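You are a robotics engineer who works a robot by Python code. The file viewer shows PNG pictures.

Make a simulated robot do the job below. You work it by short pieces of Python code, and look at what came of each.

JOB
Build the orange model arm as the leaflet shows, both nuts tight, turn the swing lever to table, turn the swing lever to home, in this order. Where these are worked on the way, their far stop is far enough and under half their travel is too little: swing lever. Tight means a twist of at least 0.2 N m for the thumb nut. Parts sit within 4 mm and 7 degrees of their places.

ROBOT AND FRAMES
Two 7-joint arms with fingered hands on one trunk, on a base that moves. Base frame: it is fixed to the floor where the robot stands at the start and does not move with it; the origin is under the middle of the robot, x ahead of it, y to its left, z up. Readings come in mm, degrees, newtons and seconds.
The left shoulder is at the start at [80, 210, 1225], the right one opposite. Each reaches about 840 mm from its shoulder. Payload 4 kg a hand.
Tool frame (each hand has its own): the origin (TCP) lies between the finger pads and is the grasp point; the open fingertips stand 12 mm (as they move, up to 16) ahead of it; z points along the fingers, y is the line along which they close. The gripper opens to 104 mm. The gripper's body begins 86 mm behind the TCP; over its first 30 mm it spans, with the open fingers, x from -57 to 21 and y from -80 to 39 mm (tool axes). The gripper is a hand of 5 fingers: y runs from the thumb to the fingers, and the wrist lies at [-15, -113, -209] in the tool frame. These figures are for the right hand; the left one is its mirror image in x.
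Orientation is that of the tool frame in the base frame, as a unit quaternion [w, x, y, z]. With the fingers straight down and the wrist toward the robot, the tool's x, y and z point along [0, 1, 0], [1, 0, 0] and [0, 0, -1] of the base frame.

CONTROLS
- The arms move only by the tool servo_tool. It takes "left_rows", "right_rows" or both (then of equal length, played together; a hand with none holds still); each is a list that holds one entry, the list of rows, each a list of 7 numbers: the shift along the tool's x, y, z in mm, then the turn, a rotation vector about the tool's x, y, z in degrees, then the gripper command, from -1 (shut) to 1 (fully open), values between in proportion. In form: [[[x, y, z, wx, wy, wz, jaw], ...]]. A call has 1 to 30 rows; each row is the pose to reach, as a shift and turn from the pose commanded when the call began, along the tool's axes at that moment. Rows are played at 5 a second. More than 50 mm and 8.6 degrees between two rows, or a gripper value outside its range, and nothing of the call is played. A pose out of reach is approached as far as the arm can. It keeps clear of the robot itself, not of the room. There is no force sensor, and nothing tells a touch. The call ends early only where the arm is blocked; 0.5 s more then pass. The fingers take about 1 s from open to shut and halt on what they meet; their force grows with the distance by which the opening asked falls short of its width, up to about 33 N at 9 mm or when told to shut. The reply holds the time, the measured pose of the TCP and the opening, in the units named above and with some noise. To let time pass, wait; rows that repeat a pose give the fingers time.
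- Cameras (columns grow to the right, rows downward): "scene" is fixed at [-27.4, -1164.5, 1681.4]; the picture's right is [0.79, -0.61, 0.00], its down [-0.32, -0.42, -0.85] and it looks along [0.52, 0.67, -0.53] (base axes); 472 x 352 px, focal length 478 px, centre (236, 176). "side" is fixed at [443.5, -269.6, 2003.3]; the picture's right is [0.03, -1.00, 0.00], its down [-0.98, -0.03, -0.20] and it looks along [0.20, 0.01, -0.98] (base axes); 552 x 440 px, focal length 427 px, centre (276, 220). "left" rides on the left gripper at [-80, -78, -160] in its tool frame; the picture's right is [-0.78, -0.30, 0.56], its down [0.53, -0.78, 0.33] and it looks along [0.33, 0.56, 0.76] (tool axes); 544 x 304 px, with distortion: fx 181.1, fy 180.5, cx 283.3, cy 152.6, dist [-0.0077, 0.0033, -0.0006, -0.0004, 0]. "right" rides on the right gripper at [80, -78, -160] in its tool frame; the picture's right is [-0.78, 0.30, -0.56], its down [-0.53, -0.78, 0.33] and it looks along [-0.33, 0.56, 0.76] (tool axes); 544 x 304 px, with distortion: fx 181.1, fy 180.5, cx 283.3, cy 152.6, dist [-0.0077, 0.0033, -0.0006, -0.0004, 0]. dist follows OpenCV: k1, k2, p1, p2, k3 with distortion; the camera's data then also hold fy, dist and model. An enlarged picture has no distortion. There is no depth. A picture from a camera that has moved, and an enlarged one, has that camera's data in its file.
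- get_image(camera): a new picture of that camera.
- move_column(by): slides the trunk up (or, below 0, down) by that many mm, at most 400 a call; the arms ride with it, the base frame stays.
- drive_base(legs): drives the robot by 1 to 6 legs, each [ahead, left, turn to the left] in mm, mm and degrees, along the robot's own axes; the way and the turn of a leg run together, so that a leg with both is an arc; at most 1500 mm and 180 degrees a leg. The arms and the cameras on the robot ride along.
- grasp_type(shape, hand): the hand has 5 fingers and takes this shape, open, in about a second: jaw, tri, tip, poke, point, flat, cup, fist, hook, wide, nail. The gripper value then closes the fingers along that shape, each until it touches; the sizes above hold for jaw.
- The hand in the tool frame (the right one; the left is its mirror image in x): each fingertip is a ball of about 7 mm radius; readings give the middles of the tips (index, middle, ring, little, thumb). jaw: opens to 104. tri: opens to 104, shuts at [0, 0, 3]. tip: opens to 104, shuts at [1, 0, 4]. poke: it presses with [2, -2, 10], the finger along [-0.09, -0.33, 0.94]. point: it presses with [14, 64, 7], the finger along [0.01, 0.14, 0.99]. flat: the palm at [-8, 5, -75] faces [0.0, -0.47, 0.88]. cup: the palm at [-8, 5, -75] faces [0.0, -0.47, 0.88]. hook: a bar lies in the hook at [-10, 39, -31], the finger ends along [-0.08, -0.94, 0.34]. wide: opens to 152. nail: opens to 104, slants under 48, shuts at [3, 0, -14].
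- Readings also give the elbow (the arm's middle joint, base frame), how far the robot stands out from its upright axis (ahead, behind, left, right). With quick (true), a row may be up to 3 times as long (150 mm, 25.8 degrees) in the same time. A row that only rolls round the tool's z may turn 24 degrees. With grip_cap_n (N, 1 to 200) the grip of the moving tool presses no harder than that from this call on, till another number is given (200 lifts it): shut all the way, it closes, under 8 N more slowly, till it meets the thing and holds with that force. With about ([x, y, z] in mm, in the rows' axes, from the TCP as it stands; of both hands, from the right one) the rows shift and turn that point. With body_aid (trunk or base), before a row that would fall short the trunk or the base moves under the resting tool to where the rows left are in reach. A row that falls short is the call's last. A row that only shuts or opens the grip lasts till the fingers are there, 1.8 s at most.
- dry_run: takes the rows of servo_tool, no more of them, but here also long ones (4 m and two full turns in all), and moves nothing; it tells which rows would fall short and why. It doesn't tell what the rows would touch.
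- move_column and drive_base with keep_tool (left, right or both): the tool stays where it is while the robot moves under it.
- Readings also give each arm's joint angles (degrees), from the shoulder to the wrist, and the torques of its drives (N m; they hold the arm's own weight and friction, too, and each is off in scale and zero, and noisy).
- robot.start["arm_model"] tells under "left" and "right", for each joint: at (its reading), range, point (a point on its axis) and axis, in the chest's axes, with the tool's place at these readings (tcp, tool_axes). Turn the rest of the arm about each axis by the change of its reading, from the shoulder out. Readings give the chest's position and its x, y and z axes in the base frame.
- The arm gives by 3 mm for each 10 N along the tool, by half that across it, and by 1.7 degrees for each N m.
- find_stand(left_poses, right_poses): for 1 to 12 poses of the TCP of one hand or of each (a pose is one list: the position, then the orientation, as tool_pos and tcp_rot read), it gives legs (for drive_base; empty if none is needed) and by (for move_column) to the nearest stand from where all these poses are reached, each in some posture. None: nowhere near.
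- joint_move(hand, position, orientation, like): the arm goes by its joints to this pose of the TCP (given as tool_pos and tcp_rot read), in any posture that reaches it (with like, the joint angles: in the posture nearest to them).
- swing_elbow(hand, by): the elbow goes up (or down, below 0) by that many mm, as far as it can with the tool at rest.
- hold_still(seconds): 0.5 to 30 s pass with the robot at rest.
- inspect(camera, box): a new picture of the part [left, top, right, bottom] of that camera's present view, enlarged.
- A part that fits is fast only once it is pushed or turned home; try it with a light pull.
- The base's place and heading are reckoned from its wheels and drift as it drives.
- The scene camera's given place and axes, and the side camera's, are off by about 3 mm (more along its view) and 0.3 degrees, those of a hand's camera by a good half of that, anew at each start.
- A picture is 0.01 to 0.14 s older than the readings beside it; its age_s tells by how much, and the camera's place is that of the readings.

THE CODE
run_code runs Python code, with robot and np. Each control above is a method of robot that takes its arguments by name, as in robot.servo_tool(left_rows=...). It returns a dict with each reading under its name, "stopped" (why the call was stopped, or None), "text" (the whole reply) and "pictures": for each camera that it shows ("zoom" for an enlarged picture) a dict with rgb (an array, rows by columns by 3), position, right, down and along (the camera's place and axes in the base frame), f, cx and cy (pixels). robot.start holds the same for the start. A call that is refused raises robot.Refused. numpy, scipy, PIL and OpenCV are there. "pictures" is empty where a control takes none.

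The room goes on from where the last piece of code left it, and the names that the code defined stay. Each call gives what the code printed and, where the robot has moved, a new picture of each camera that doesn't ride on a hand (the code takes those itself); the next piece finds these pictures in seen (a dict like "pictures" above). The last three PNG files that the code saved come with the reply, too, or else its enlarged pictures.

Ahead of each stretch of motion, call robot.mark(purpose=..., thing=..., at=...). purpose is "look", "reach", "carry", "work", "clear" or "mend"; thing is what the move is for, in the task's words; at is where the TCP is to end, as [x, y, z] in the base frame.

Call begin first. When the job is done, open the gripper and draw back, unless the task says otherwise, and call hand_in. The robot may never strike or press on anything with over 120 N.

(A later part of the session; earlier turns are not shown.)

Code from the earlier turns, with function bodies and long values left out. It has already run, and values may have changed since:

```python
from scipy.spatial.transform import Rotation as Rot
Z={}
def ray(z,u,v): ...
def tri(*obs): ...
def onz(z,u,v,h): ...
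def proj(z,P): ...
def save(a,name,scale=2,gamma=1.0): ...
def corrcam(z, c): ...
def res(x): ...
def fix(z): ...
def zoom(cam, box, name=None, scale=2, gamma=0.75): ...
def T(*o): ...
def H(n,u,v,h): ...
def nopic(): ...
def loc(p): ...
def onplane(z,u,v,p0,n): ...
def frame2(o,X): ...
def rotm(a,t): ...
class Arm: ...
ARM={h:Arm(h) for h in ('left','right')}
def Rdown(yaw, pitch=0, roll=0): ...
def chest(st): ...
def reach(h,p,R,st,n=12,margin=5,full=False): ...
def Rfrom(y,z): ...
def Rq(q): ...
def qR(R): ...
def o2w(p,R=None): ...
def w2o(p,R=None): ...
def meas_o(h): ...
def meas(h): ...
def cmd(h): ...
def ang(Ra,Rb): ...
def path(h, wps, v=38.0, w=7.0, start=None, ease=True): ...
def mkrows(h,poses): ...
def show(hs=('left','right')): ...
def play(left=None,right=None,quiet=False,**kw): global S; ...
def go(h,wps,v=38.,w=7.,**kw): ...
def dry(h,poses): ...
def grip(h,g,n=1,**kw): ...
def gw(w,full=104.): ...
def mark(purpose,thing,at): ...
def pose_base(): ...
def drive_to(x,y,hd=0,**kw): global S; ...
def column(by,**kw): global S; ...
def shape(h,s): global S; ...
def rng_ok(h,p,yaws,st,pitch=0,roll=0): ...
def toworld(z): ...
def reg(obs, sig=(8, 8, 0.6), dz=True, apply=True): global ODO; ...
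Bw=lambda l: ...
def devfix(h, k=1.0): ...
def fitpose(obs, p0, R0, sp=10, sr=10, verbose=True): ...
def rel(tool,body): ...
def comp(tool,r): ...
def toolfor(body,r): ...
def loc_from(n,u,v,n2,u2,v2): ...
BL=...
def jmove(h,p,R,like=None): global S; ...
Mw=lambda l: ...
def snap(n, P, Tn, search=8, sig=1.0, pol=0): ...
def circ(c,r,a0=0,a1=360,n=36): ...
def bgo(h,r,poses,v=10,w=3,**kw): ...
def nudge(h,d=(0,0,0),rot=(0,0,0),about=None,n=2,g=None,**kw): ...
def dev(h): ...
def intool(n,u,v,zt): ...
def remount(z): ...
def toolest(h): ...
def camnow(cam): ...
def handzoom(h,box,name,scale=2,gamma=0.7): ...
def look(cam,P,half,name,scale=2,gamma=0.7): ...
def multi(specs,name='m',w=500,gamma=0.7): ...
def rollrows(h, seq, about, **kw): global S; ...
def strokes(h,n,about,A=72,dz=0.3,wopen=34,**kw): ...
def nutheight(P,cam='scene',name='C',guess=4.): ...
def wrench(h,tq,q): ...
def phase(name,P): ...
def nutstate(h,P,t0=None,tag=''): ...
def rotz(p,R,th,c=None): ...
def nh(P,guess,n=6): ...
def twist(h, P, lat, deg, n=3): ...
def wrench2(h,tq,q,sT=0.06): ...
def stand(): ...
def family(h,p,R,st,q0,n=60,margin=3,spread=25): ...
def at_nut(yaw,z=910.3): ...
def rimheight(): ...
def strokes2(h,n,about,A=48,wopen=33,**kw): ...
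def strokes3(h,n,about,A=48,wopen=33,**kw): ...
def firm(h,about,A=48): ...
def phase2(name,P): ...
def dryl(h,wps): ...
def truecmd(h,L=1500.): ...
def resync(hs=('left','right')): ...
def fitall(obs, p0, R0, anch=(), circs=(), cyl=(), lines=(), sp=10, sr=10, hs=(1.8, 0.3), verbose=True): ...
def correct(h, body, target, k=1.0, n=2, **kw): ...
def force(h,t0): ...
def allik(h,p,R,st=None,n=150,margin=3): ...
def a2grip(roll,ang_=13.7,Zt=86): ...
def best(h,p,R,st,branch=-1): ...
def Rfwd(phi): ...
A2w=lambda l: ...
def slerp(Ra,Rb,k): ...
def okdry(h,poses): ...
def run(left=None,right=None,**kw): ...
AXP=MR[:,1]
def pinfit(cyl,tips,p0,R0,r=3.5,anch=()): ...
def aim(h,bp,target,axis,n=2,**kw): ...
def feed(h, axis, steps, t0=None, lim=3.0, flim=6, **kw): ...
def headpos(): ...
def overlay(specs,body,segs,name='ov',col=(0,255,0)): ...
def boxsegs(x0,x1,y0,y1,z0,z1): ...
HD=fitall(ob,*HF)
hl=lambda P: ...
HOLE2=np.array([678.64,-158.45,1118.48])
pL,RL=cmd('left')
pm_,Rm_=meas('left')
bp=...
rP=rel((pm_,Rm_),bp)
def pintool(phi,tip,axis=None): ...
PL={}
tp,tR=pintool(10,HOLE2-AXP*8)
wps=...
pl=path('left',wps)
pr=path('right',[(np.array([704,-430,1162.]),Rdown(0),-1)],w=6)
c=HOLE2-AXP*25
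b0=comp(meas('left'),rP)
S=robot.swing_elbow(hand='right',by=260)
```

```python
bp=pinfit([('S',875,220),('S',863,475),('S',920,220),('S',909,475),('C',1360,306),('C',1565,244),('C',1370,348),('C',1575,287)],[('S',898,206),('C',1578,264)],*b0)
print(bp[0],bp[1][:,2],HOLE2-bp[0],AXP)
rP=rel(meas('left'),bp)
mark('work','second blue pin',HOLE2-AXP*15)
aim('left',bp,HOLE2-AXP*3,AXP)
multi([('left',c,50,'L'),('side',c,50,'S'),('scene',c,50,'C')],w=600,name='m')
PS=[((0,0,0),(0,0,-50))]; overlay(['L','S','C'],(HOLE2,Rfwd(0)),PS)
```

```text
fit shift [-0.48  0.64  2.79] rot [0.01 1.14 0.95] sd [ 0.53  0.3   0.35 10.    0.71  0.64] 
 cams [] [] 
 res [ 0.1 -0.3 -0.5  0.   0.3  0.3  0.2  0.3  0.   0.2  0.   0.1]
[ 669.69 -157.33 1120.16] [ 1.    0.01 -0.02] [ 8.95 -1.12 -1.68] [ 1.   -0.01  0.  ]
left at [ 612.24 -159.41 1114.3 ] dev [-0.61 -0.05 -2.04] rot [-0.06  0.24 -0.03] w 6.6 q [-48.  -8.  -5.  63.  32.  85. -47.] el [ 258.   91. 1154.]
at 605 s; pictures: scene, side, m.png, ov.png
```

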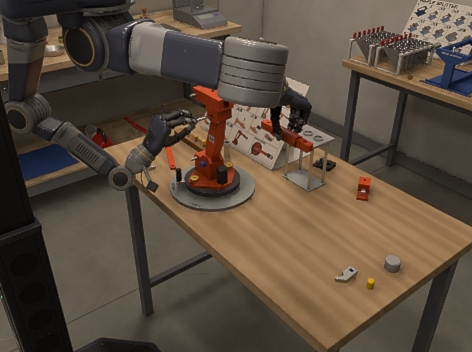

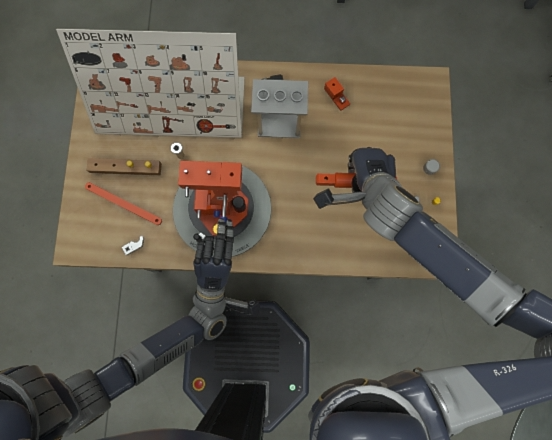

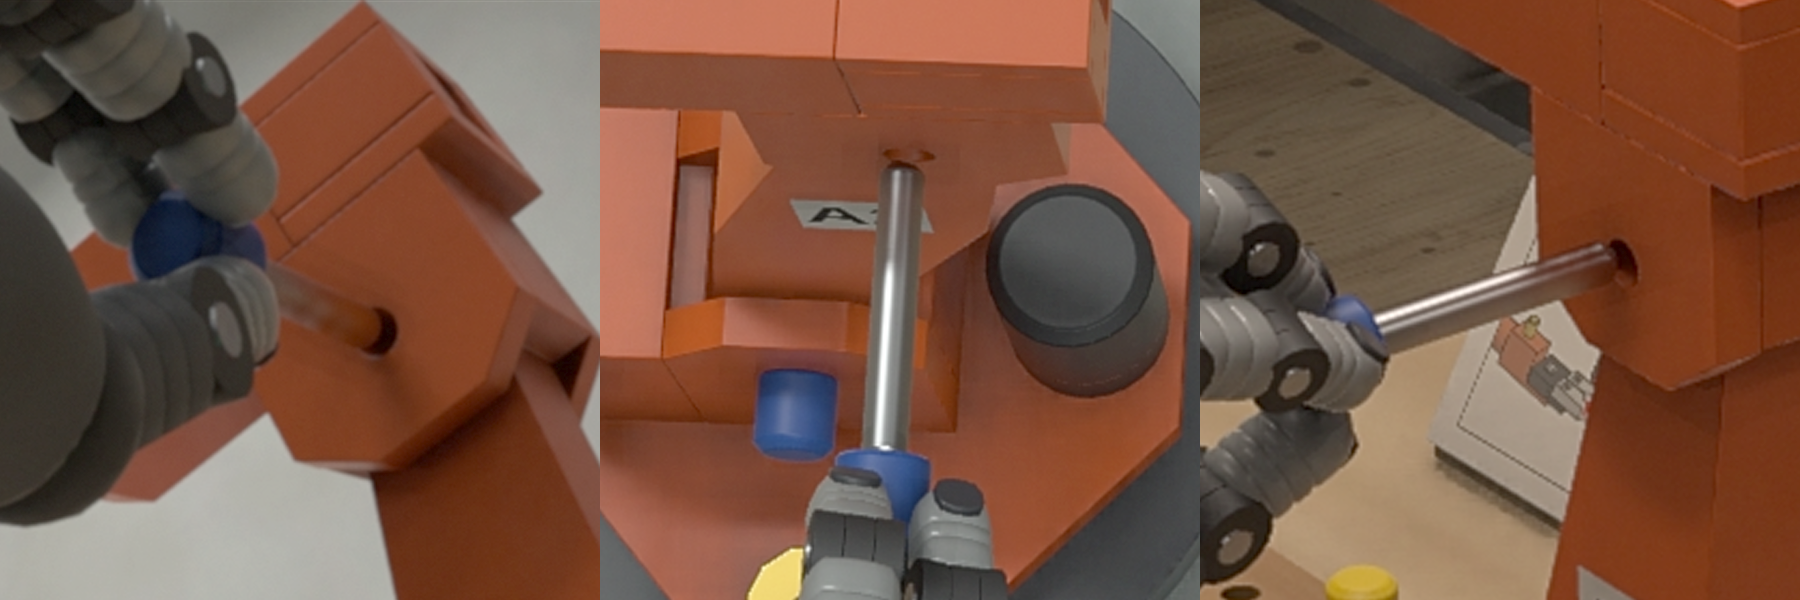

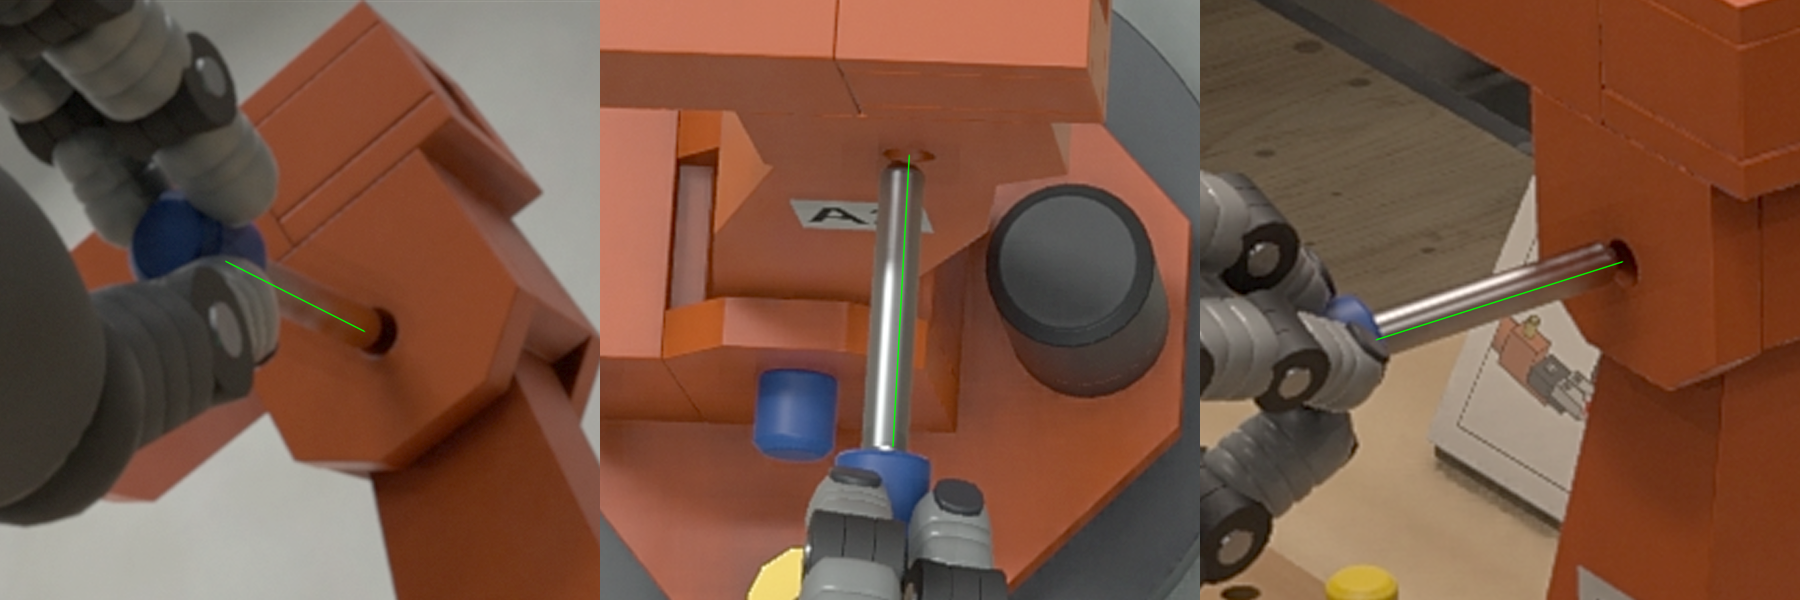

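```python
t0=np.array(S['left_joint torques'])
nudge('left',AXP*1.5+[0,-1.0,-0.2],n=2,quiet=True)
ok=feed('left',AXP,[6,8],lim=2.5,flim=3.5); print(ok)
multi([('left',c,50,'L'),('side',c,50,'S'),('scene',c,50,'C')],w=600,name='m'); overlay(['L','S','C'],(HOLE2,Rfwd(0)),PS)
```

```text
fed 6 dev [ 0.08  0.1  -0.74] force [ 0.65 -0.56  1.05]
fed 8 dev [0.48 0.44 0.06] force [ 1.27  0.29 -0.28]
True
at 607 s; pictures: scene, side, m.png, ov.png
```

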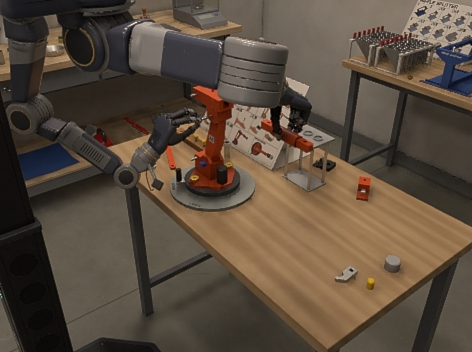

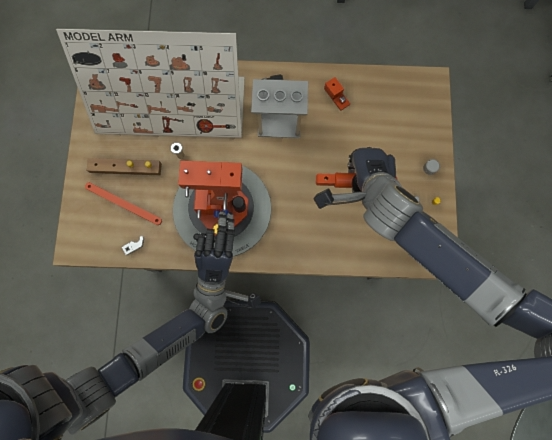

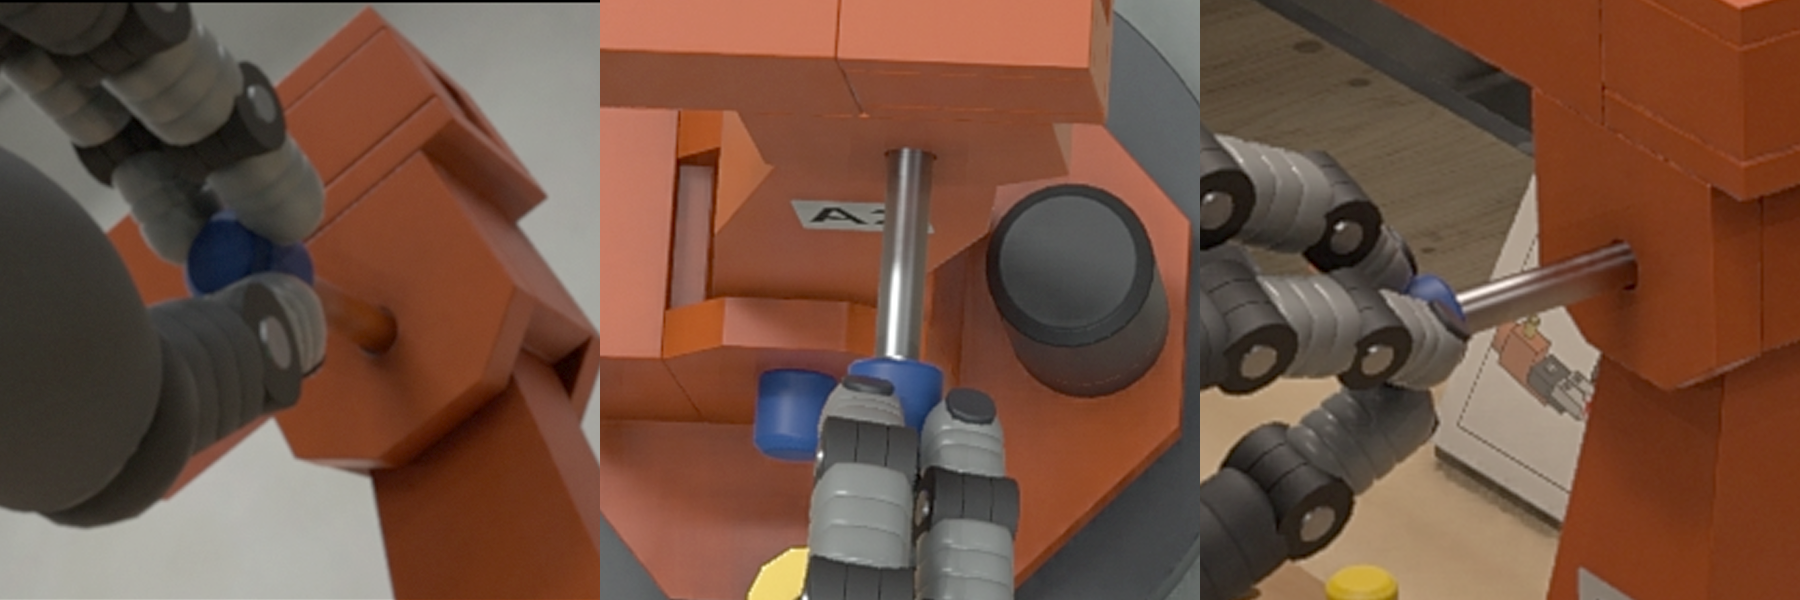

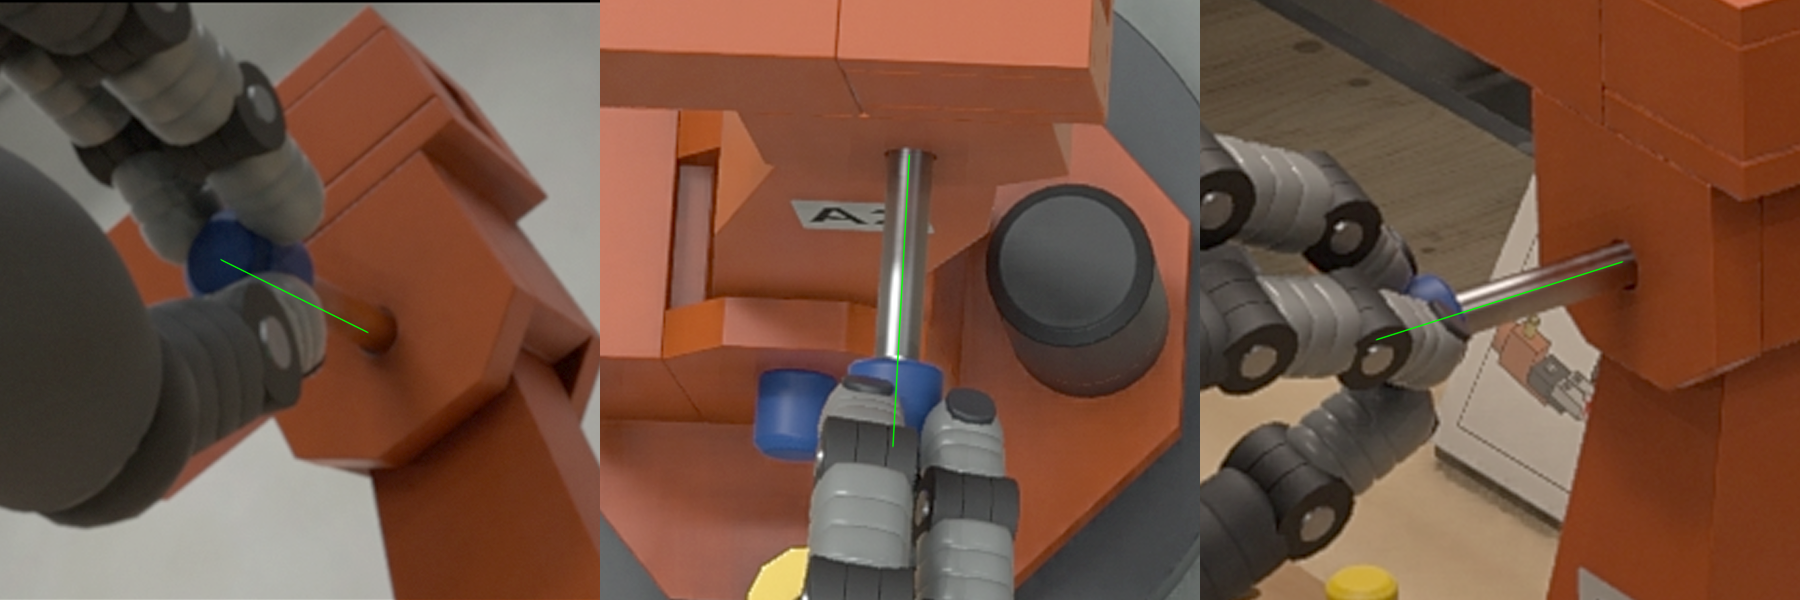

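```python
rem=(HOLE2-H('S',897,358,HOLE2[2]+8))@AXP; print('remaining',rem)
ok=feed('left',AXP,[14,10,rem-24-2.5],lim=2.5,flim=3.5); print(ok)
multi([('left',c,50,'L'),('side',c,50,'S'),('scene',c,50,'C')],w=600,name='m')
```

```text
remaining 36.7060572074871
fed 14 dev [1.29 0.64 0.56] force [-0.52 -0.21  0.58]
fed 10 dev [ 1.09  0.68 -1.44] force [ 0.16  0.06 -0.64]
fed 10.206057207487099 dev [-0.33 -0.36 -0.34] force [ 0.32 -0.85  0.92]
True
at 610 s; pictures: scene, side, m.png
```

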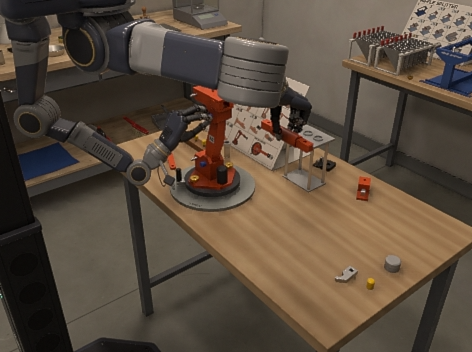

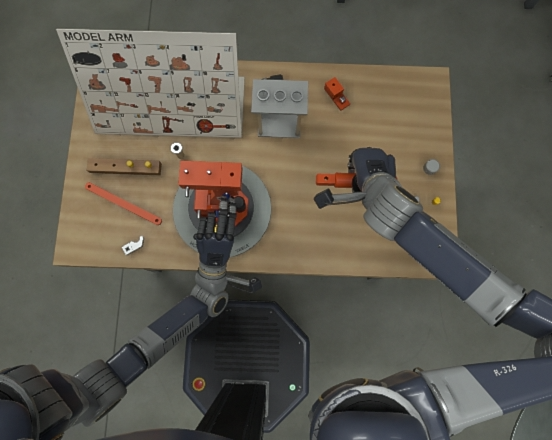

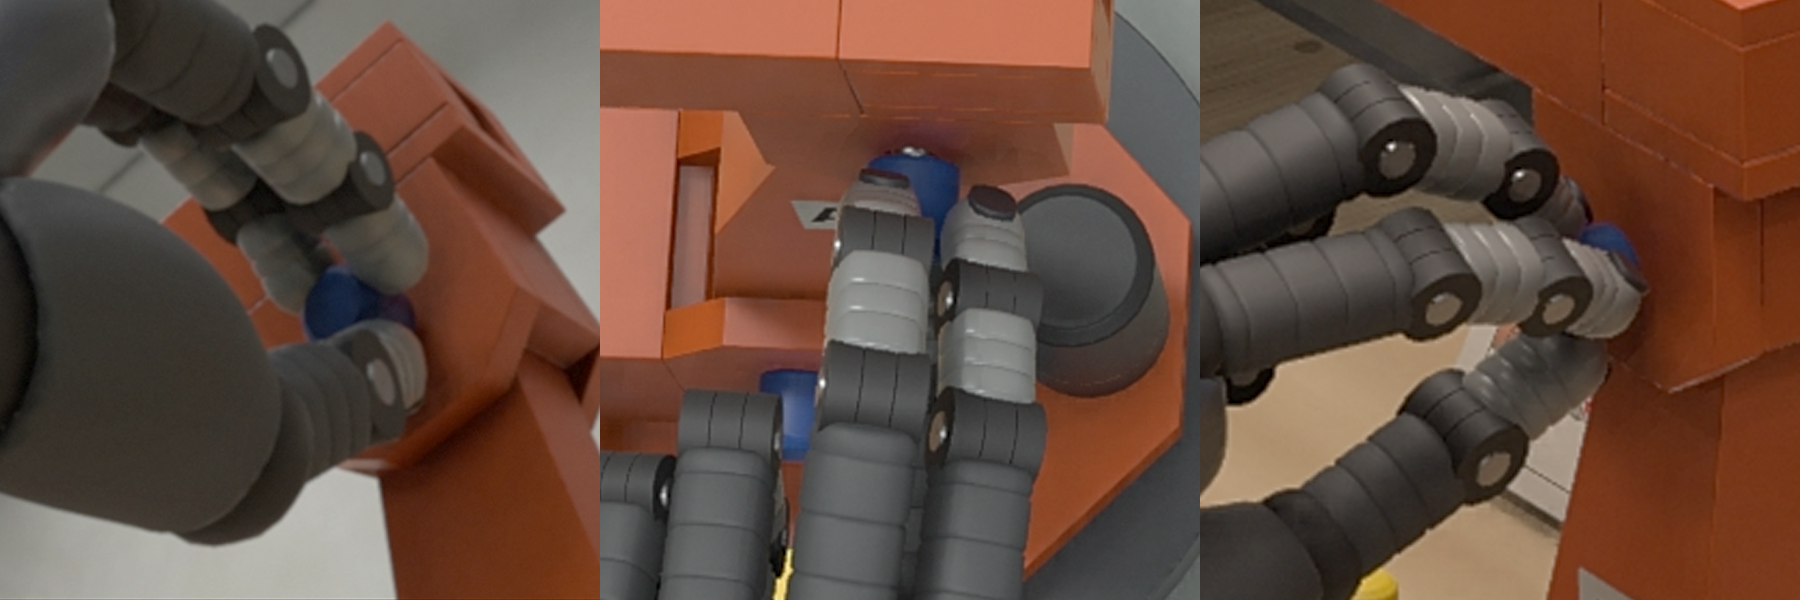

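```python
t0=np.array(S['left_joint torques'])
nudge('left',AXP*3.6,n=2,quiet=True); print(dev('left'),force('left',t0))
multi([('left',c,50,'L'),('side',c,50,'S'),('scene',c,50,'C')],w=600,name='m')
print('remaining',(HOLE2-H('S',912,141,HOLE2[2]+8))@AXP)
LC=np.array([710.3,156.2,861])
multi([('side',LC,130,'S2'),('scene',LC,130,'C2')],w=850,name='m2')
```

```text
[ 0.37  0.1  -0.84] [ 0.51  0.02 -1.14]
remaining -0.303619432396848
at 611 s; pictures: scene, side, m.png, m2.png
```

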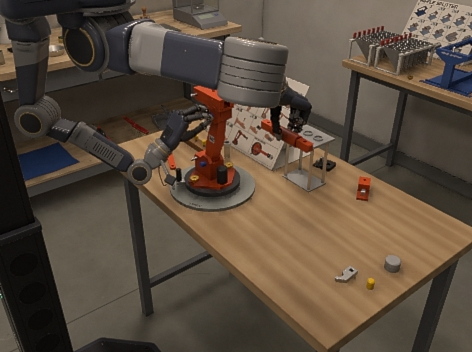

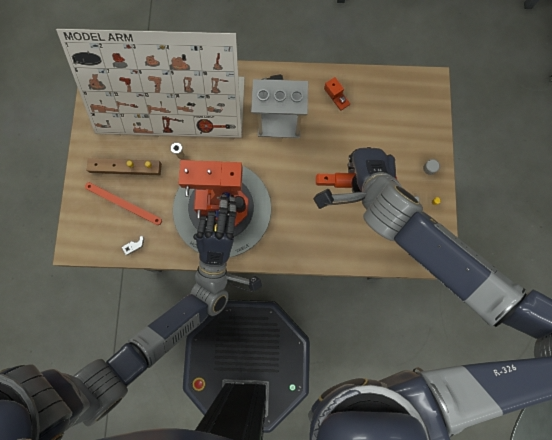

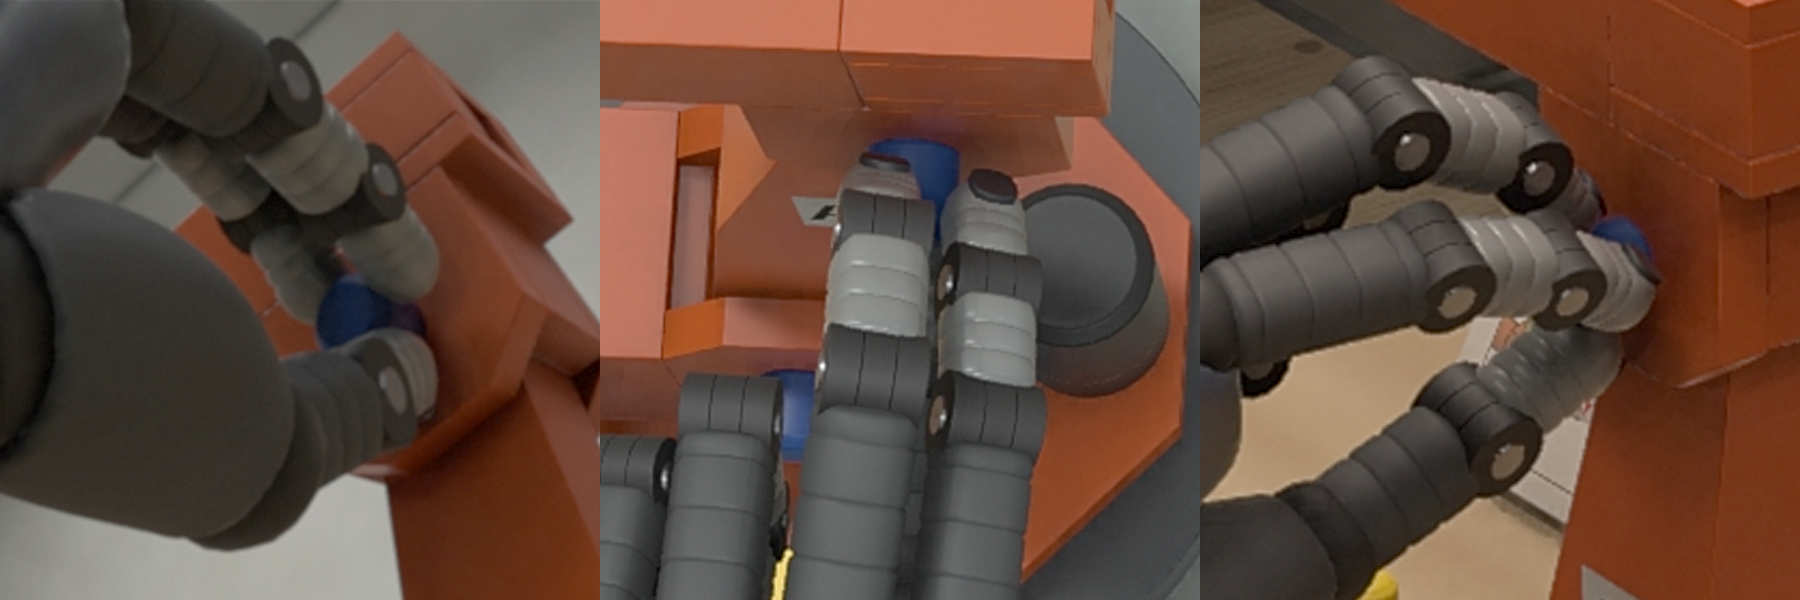

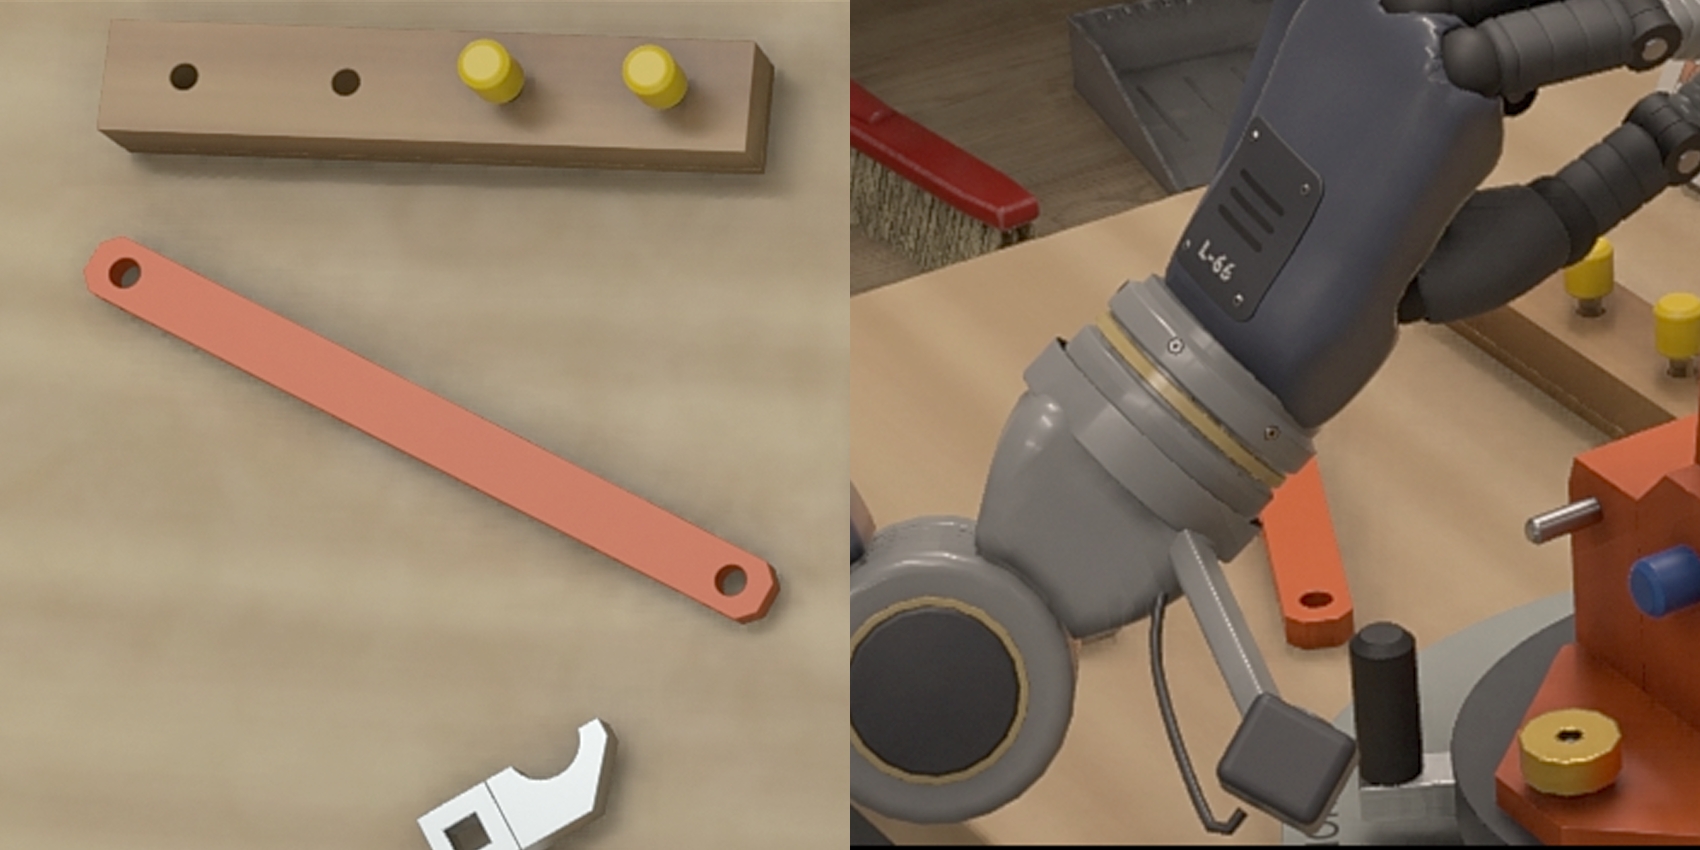

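```python
nudge('left',AXP*2.0,n=2,quiet=True); print(dev('left'),force('left',t0))
LA=H('S2',731,580,861); LB=H('S2',125,272,861); print(LA,LB,np.linalg.norm(LA-LB),T('S2',731,580,'C2',1316,599))
ux=(LB-LA)/np.linalg.norm(LB-LA); LR=np.array([ux,np.cross([0,0,1],ux),[0,0,1]]).T; LO=(LA+LB)/2
for u,v in [(134,239),(104,297),(752,558),(722,614),(771,575),(759,611),(88,262),(100,243),(747,580),(715,580)]: print(LR.T@(H('S2',u,v,861)-LO))
print('base peg',Mw(BL['peg']),onplane(Z['C2'],1534,530,Mw([0,-46.5,0]),AXP))
multi([('left',c,50,'L'),('side',c,50,'S'),('scene',c,50,'C')],w=600,name='m')
```

```text
[-0.14 -0.7   0.26] [ 0.88 -0.18 -0.24]
[664.98  58.54 861.  ] [755.78 253.52 861.  ] 215.0795361178116 (array([664.82,  58.55, 861.18]), [0.14, 0.14])
[110.64 -10.28   0.  ]
[109.09   9.73   0.  ]
[-109.83   -8.79    0.  ]
[-110.36   10.35    0.  ]
[-117.6    -6.81    0.  ]
[-119.89    4.5     0.  ]
[119.4    2.41   0.  ]
[119.32  -4.46   0.  ]
[-111.87   -2.19    0.  ]
[-103.21    2.19    0.  ]
base peg [657.61 -70.93 946.07] [657.6  -73.08 946.31]
at 611 s; pictures: scene, side, m.png
```

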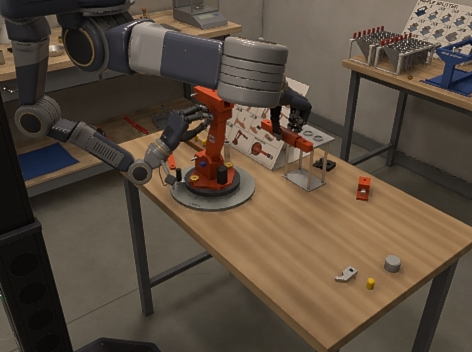

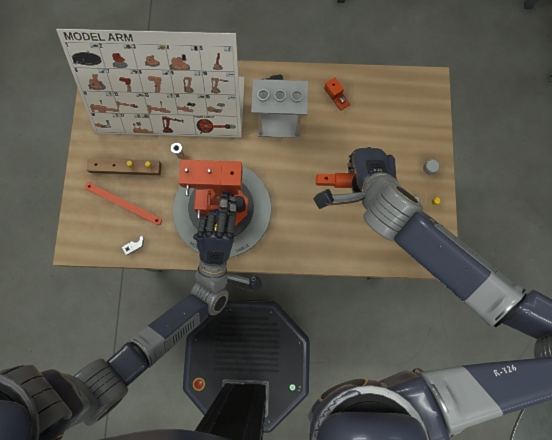

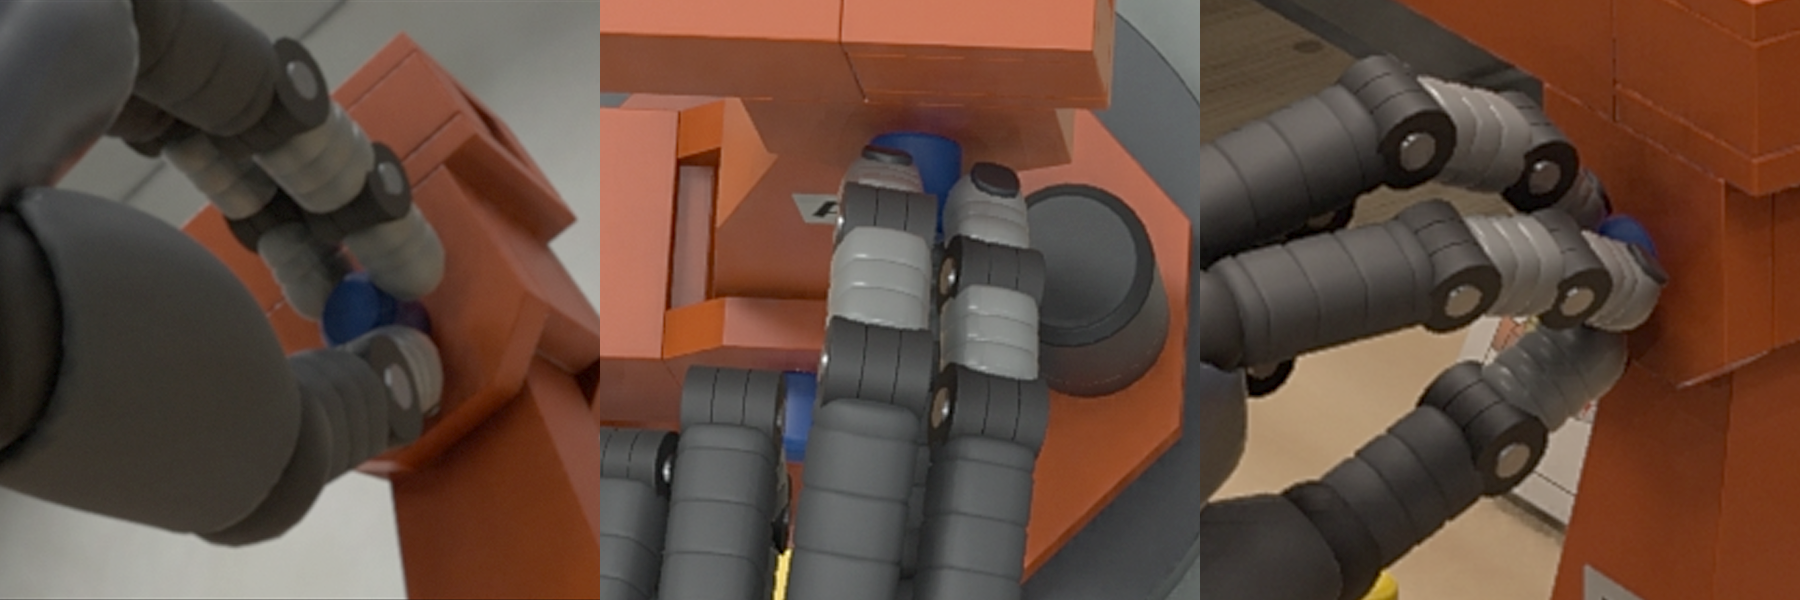

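```python
p,R=cmd('left')
mark('clear','second blue pin',p-AXP*50)
play(left=[(p-AXP*2.5,R,-1),(p-AXP*2.5,R,gw(20)),(p-AXP*2.5,R,gw(28)),(p-AXP*2.5,R,gw(28))],quiet=True)
yawL=np.degrees(np.arctan2(-ux[0],ux[1])); RLk=Rdown(yawL); gpL=LO+[0,0,0.8]
wps=[(p-AXP*40,R,gw(32),20),(np.array([612,-50,1090.]),slerp(R,RLk,0.2),gw(36)),(np.array([665,95,1000.]),slerp(R,RLk,0.7),gw(40)),(gpL+[-3,0,70],RLk,gw(40)),(gpL+[0,0,35],RLk,gw(40),22)]
pl=path('left',wps); print(yawL,len(pl),dryl('left',[(x[0],x[1]) for x in pl]+[(gpL,RLk)]))
mark('reach','link',gpL)
run(left=pl)
multi([('left',LO,125,'L'),('side',HD[0]+[-10,20,10],85,'S'),('scene',HD[0]+[-10,20,10],85,'C')],w=600,name='m')
LS=boxsegs(-110,110,-10,10,-10,0)+[((107.5,0,0),(107.5,0,4)),((-107.5,0,0),(-107.5,0,4))]
overlay(['L'],(LO,LR),LS); print(proj(Z['L'],LA),proj(Z['L'],LB))
```

```text
-24.97081304592145 19 left hand would fall short: row 20 (row 20: joint 1 at its end (1 is at the shoulder); short by 31.0 mm and 0.0 degrees; another posture of the arm reaches the last pose; with body_aid the robot looks for a place from which the rows are in reach)
left at [710.13 156.94 897.7 ] dev [-0.25  0.91  0.9 ] rot [ 0.25  0.02 -0.08] w 38.5 q [-106.  -42.   80.   62.   74.  -31.  -40.] el [ 334.  247. 1229.]
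[551.19 156.96] [119.57 402.75]
at 618 s; pictures: scene, side, m.png, ov.png
```

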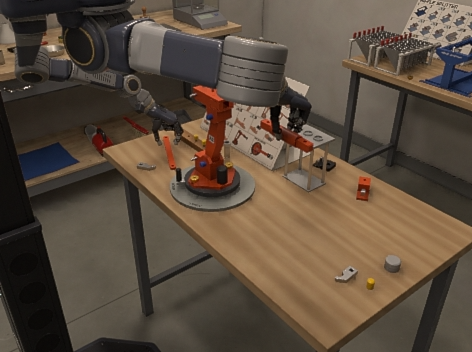

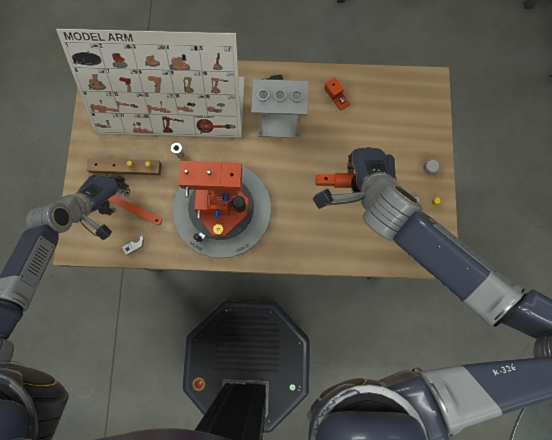

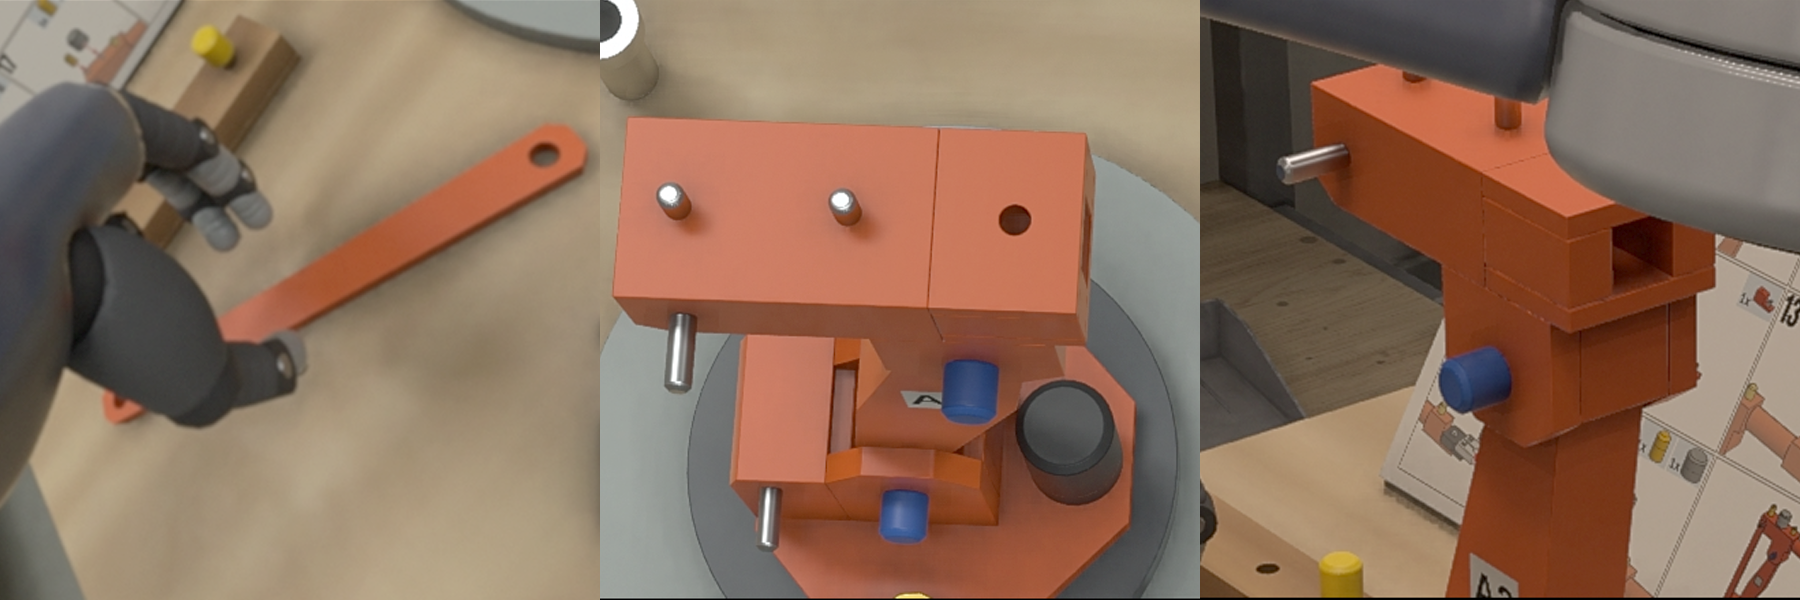

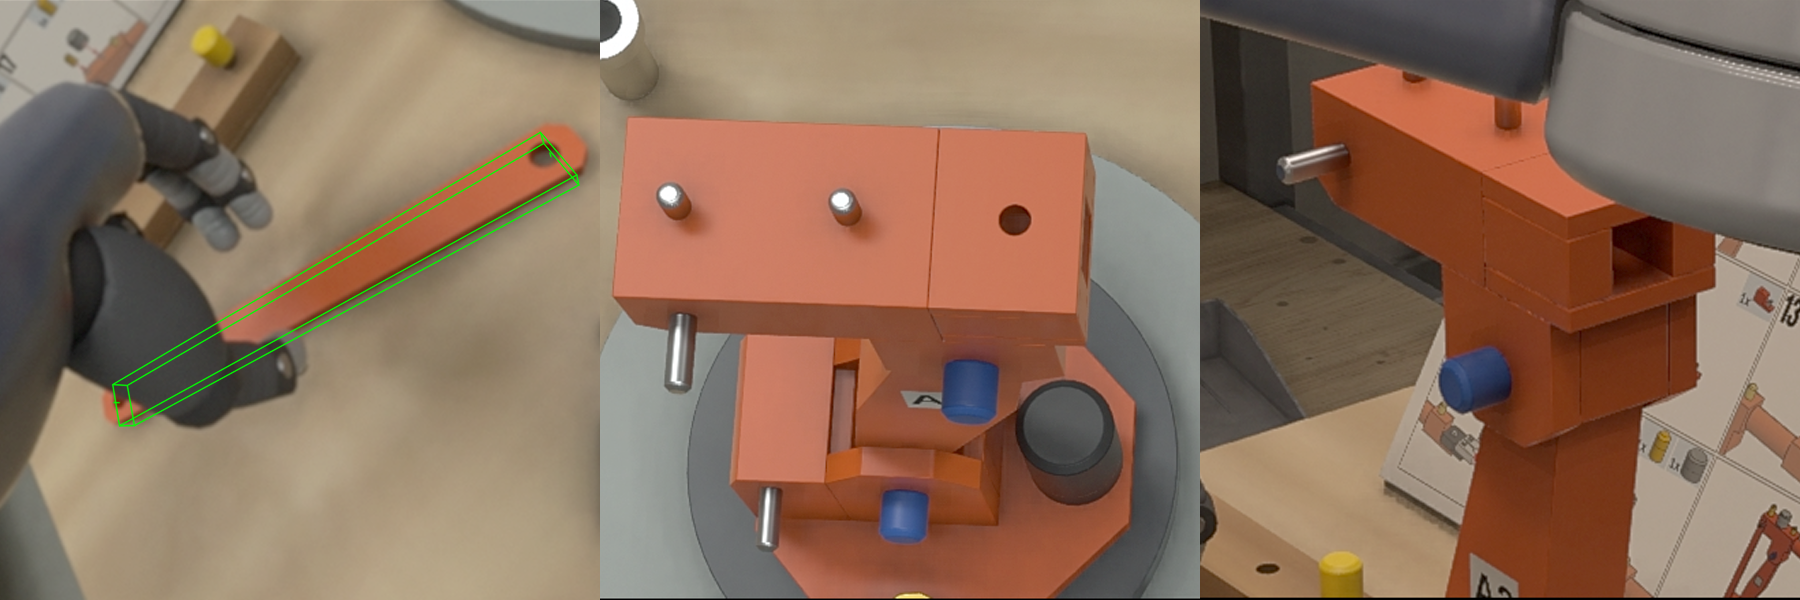

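```python
off=H('L',544,153,861)-LA; off2=H('L',121,402,861)-LB; print(off,off2)
gpL=LO+[0,0,0.6]+np.r_[off[:2]*0.7,0]
pl=path('left',[(gpL,RLk,gw(34),10)]); print(dry('left',pl).split('\n')[0])
o=allik('left',gpL,RLk,n=200); print(o[::max(1,len(o)//30)].round())
print(np.degrees(ARM['left'].rng).T)
```

```text
[ 2.74 -0.23  0.  ] [-0.44 -0.88  0.  ]
left hand would fall short: row 2, 3, 4, 5 (row 2: joint 1 at its end (1 is at the shoulder); short by 7.0 mm and 0.0 degrees; another posture of the arm reaches the last pose; with body_aid the robot looks for a place from which the rows are in reach)
[[  51.   63. -144.   52. -146.   -9. -127.  465.  266. 1326.]
 [  51.   63. -144.   52. -146.   -9. -127.  465.  266. 1326.]
 [  51.   63. -144.   52. -148.   -9. -126.  464.  266. 1326.]
 [  52.   62. -141.   52. -160.   -9. -116.  457.  269. 1321.]
 [  57.   58. -132.   52.  153.   -9.  -81.  431.  273. 1302.]
 [  63.   51. -118.   52.  109.  -16.  -54.  393.  267. 1267.]
 [  68.   40.  -98.   52.   83.  -27.  -50.  356.  236. 1222.]
 [  67.   30.  -77.   52.   67.  -36.  -55.  340.  190. 1188.]
 [  62.   25.  -60.   52.   58.  -42.  -60.  339.  157. 1172.]
 [  44.   18.  -24.   52.   45.  -49.  -68.  351.  106. 1159.]
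 [  21.   18.   11.   52.   35.  -53.  -75.  369.   69. 1157.]
 [   6.   20.   38.   52.   26.  -56.  -81.  388.   43. 1162.]
 [  -9.   28.   71.   52.   12.  -59.  -92.  431.    8. 1181.]
 [ -10.   31.   78.   52.    8.  -60.  -95.  443.    1. 1189.]
 [  -9.   46.  108.   52.  -15.  -59. -112.  514.   -6. 1245.]
 [  -0.   57.  131.   52.  -34.  -53. -127.  559.   30. 1299.]
 [   5.   62.  142.   52.  -44.  -49. -133.  572.   59. 1322.]
 [  51.   63. -144.   52.   34.    9.   53.  465.  266. 1327.]
 [  52.   62. -142.   52.   25.    9.   59.  460.  268. 1323.]
 [  54.   61. -138.   52.    4.    8.   76.  448.  271. 1315.]
 [  56.   59. -134.   52.  -18.    9.   93.  436.  273. 1306.]
 [  58.   57. -130.   52.  -36.   10.  107.  425.  273. 1296.]
 [  62.   53. -121.   52.  -64.   14.  124.  401.  270. 1275.]
 [  68.   33.  -84.   52. -109.   34.  126.  343.  204. 1197.]
 [  36.   18.  -12.   52. -139.   51.  110.  356.   93. 1157.]
 [  -1.   22.   51.   52. -159.   58.   95.  403.   28. 1167.]
 [  -4.   24.   57.   52. -161.   58.   94.  410.   22. 1170.]
 [  -5.   52.  120.   52.  155.   57.   60.  540.    8. 1273.]
 [  -3.   55.  125.   52.  151.   55.   57.  550.   17. 1286.]
 [   3.   60.  138.   52.  140.   51.   49.  568.   47. 1314.]
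 [   6.   62.  143.   52.  136.   49.   46.  573.   62. 1324.]
 [   6.   63.  144.   52.  134.   48.   45.  573.   66. 1327.]]
[[-107.  -66. -147.    2. -164. -115. -172.]
 [ 107.  124.  147.  147.  164.  115.  172.]]
at 618 s; pictures: scene, side
```

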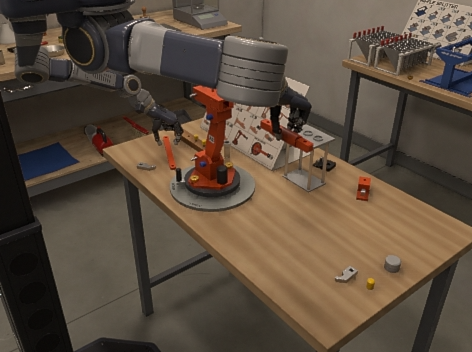

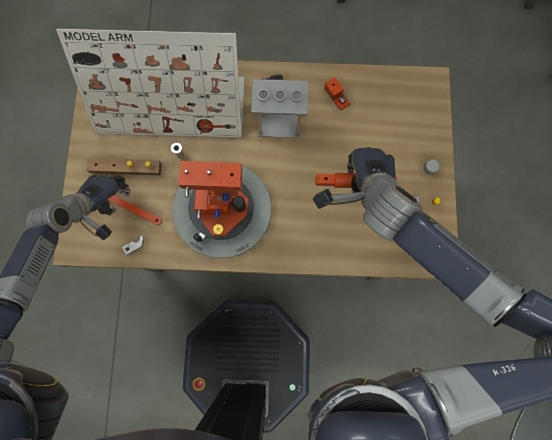

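```python
PU=T('S',678,388,'C',1284,171); PD=onplane(Z['S'],766,547,Mw([0,0,59]),np.array([0,0,1.])); print(PU,PD)
PU=PU[0]; PD=np.array([PD[0],PD[1],946.2]); print(np.linalg.norm(PU-PD))
def linkpose(depth):  # depth: how far the link's outer face is ahead (+) of the peg tips
    ux_=(PU-PD)/np.linalg.norm(PU-PD); zz=-(AXP-ux_*(AXP@ux_)); zz/=np.linalg.norm(zz)
    return (PU+PD)/2-zz*depth, np.array([ux_,np.cross(zz,ux_),zz]).T
rL=rel((gpL,RLk),(LO+np.r_[off[:2]*0.7,0],LR)); print(rL)
tp,tR=toolfor(linkpose(-20),rL); print(tp,tR)
p,R=cmd('left'); up=np.array([0,0,36.])
for wps in [[(p+[0,0,40],R,-1,20),(np.array([680,120,1010.])+up,slerp(R,tR,0.3),-1),(np.array([615,10,1065.])+up,slerp(R,tR,0.8),-1),(tp+[-12,12,0]+up,tR,-1),(tp+up,tR,-1,15)]]:
    pl=path('left',wps); print(len(pl),dryl('left',[(x[0],x[1]) for x in pl]+[(tp+up+AXP*16,tR),(tp+up+AXP*34,tR)]))
print(dry('left',[(p+np.r_[off[:2]*0.7,0],R,gw(36))]).split('\n')[0])
```

```text
(array([ 658.49,  -84.51, 1158.73]), [0.06, 0.06]) [658.1  -71.31 946.07]
212.94431519333065
(array([0. , 0. , 0.6]), array([[ 1.,  0.,  0.],
       [-0., -1.,  0.],
       [ 0.,  0., -1.]]))
[ 637.7   -77.75 1052.51] [[ 0.   -0.01  1.  ]
 [-0.06 -1.   -0.01]
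 [ 1.   -0.06 -0.  ]]
20 every row is in reach
every row is in reach
at 618 s; pictures: scene, side
```

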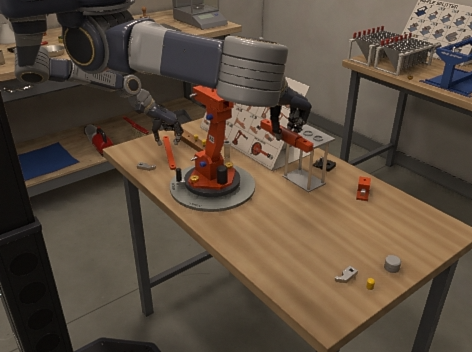

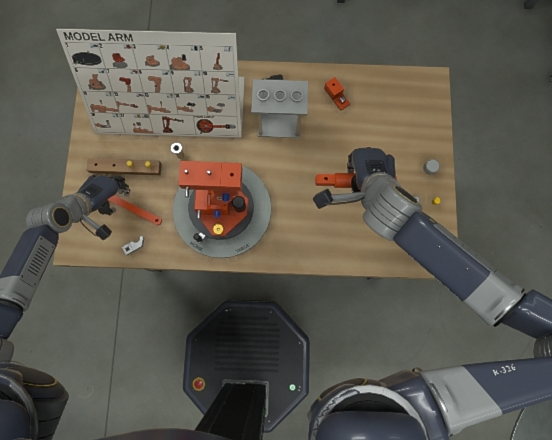

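```python
column(-36); show(); print(S['left_fingertips'])
multi([('left',LO,40,'L'),('side',LO,40,'S'),('scene',LO,40,'C')],w=600,name='m')
pm_,Rm_=meas('left'); print([ (pm_+Rm_@np.array(t_)).round(1) for t_ in np.array(S['left_fingertips'])[[0,1,4]]])
```

```text
None [221.1, -166.9, 1415.7]
left at [709.62 156.65 862.  ] dev [-0.22  0.51  0.91] rot [ 0.15 -0.04 -0.1 ] w 38.5 q [-106.  -42.   82.   62.   73.  -32.  -41.] el [ 333.  242. 1193.]
right at [ 704.35 -428.34 1125.9 ] dev [ 0.07  0.77 -0.1 ] rot [ 0.17 -0.16  0.16] w 20.9 q [  67.   89. -107.  111.   50.  -51.   60.] el [ 400. -658. 1416.]
[[-9.0, 27.5, 3.5], [8.6, 25.3, 3.6], [24.9, -7.4, -54.6], [36.4, -8.5, -60.3], [0.7, -27.6, 3.3]]
[array([730.7, 136.9, 858.5]), array([736.2, 153.7, 858.4]), array([684.9, 169. , 858.7])]
at 619 s; pictures: scene, side, m.png
```

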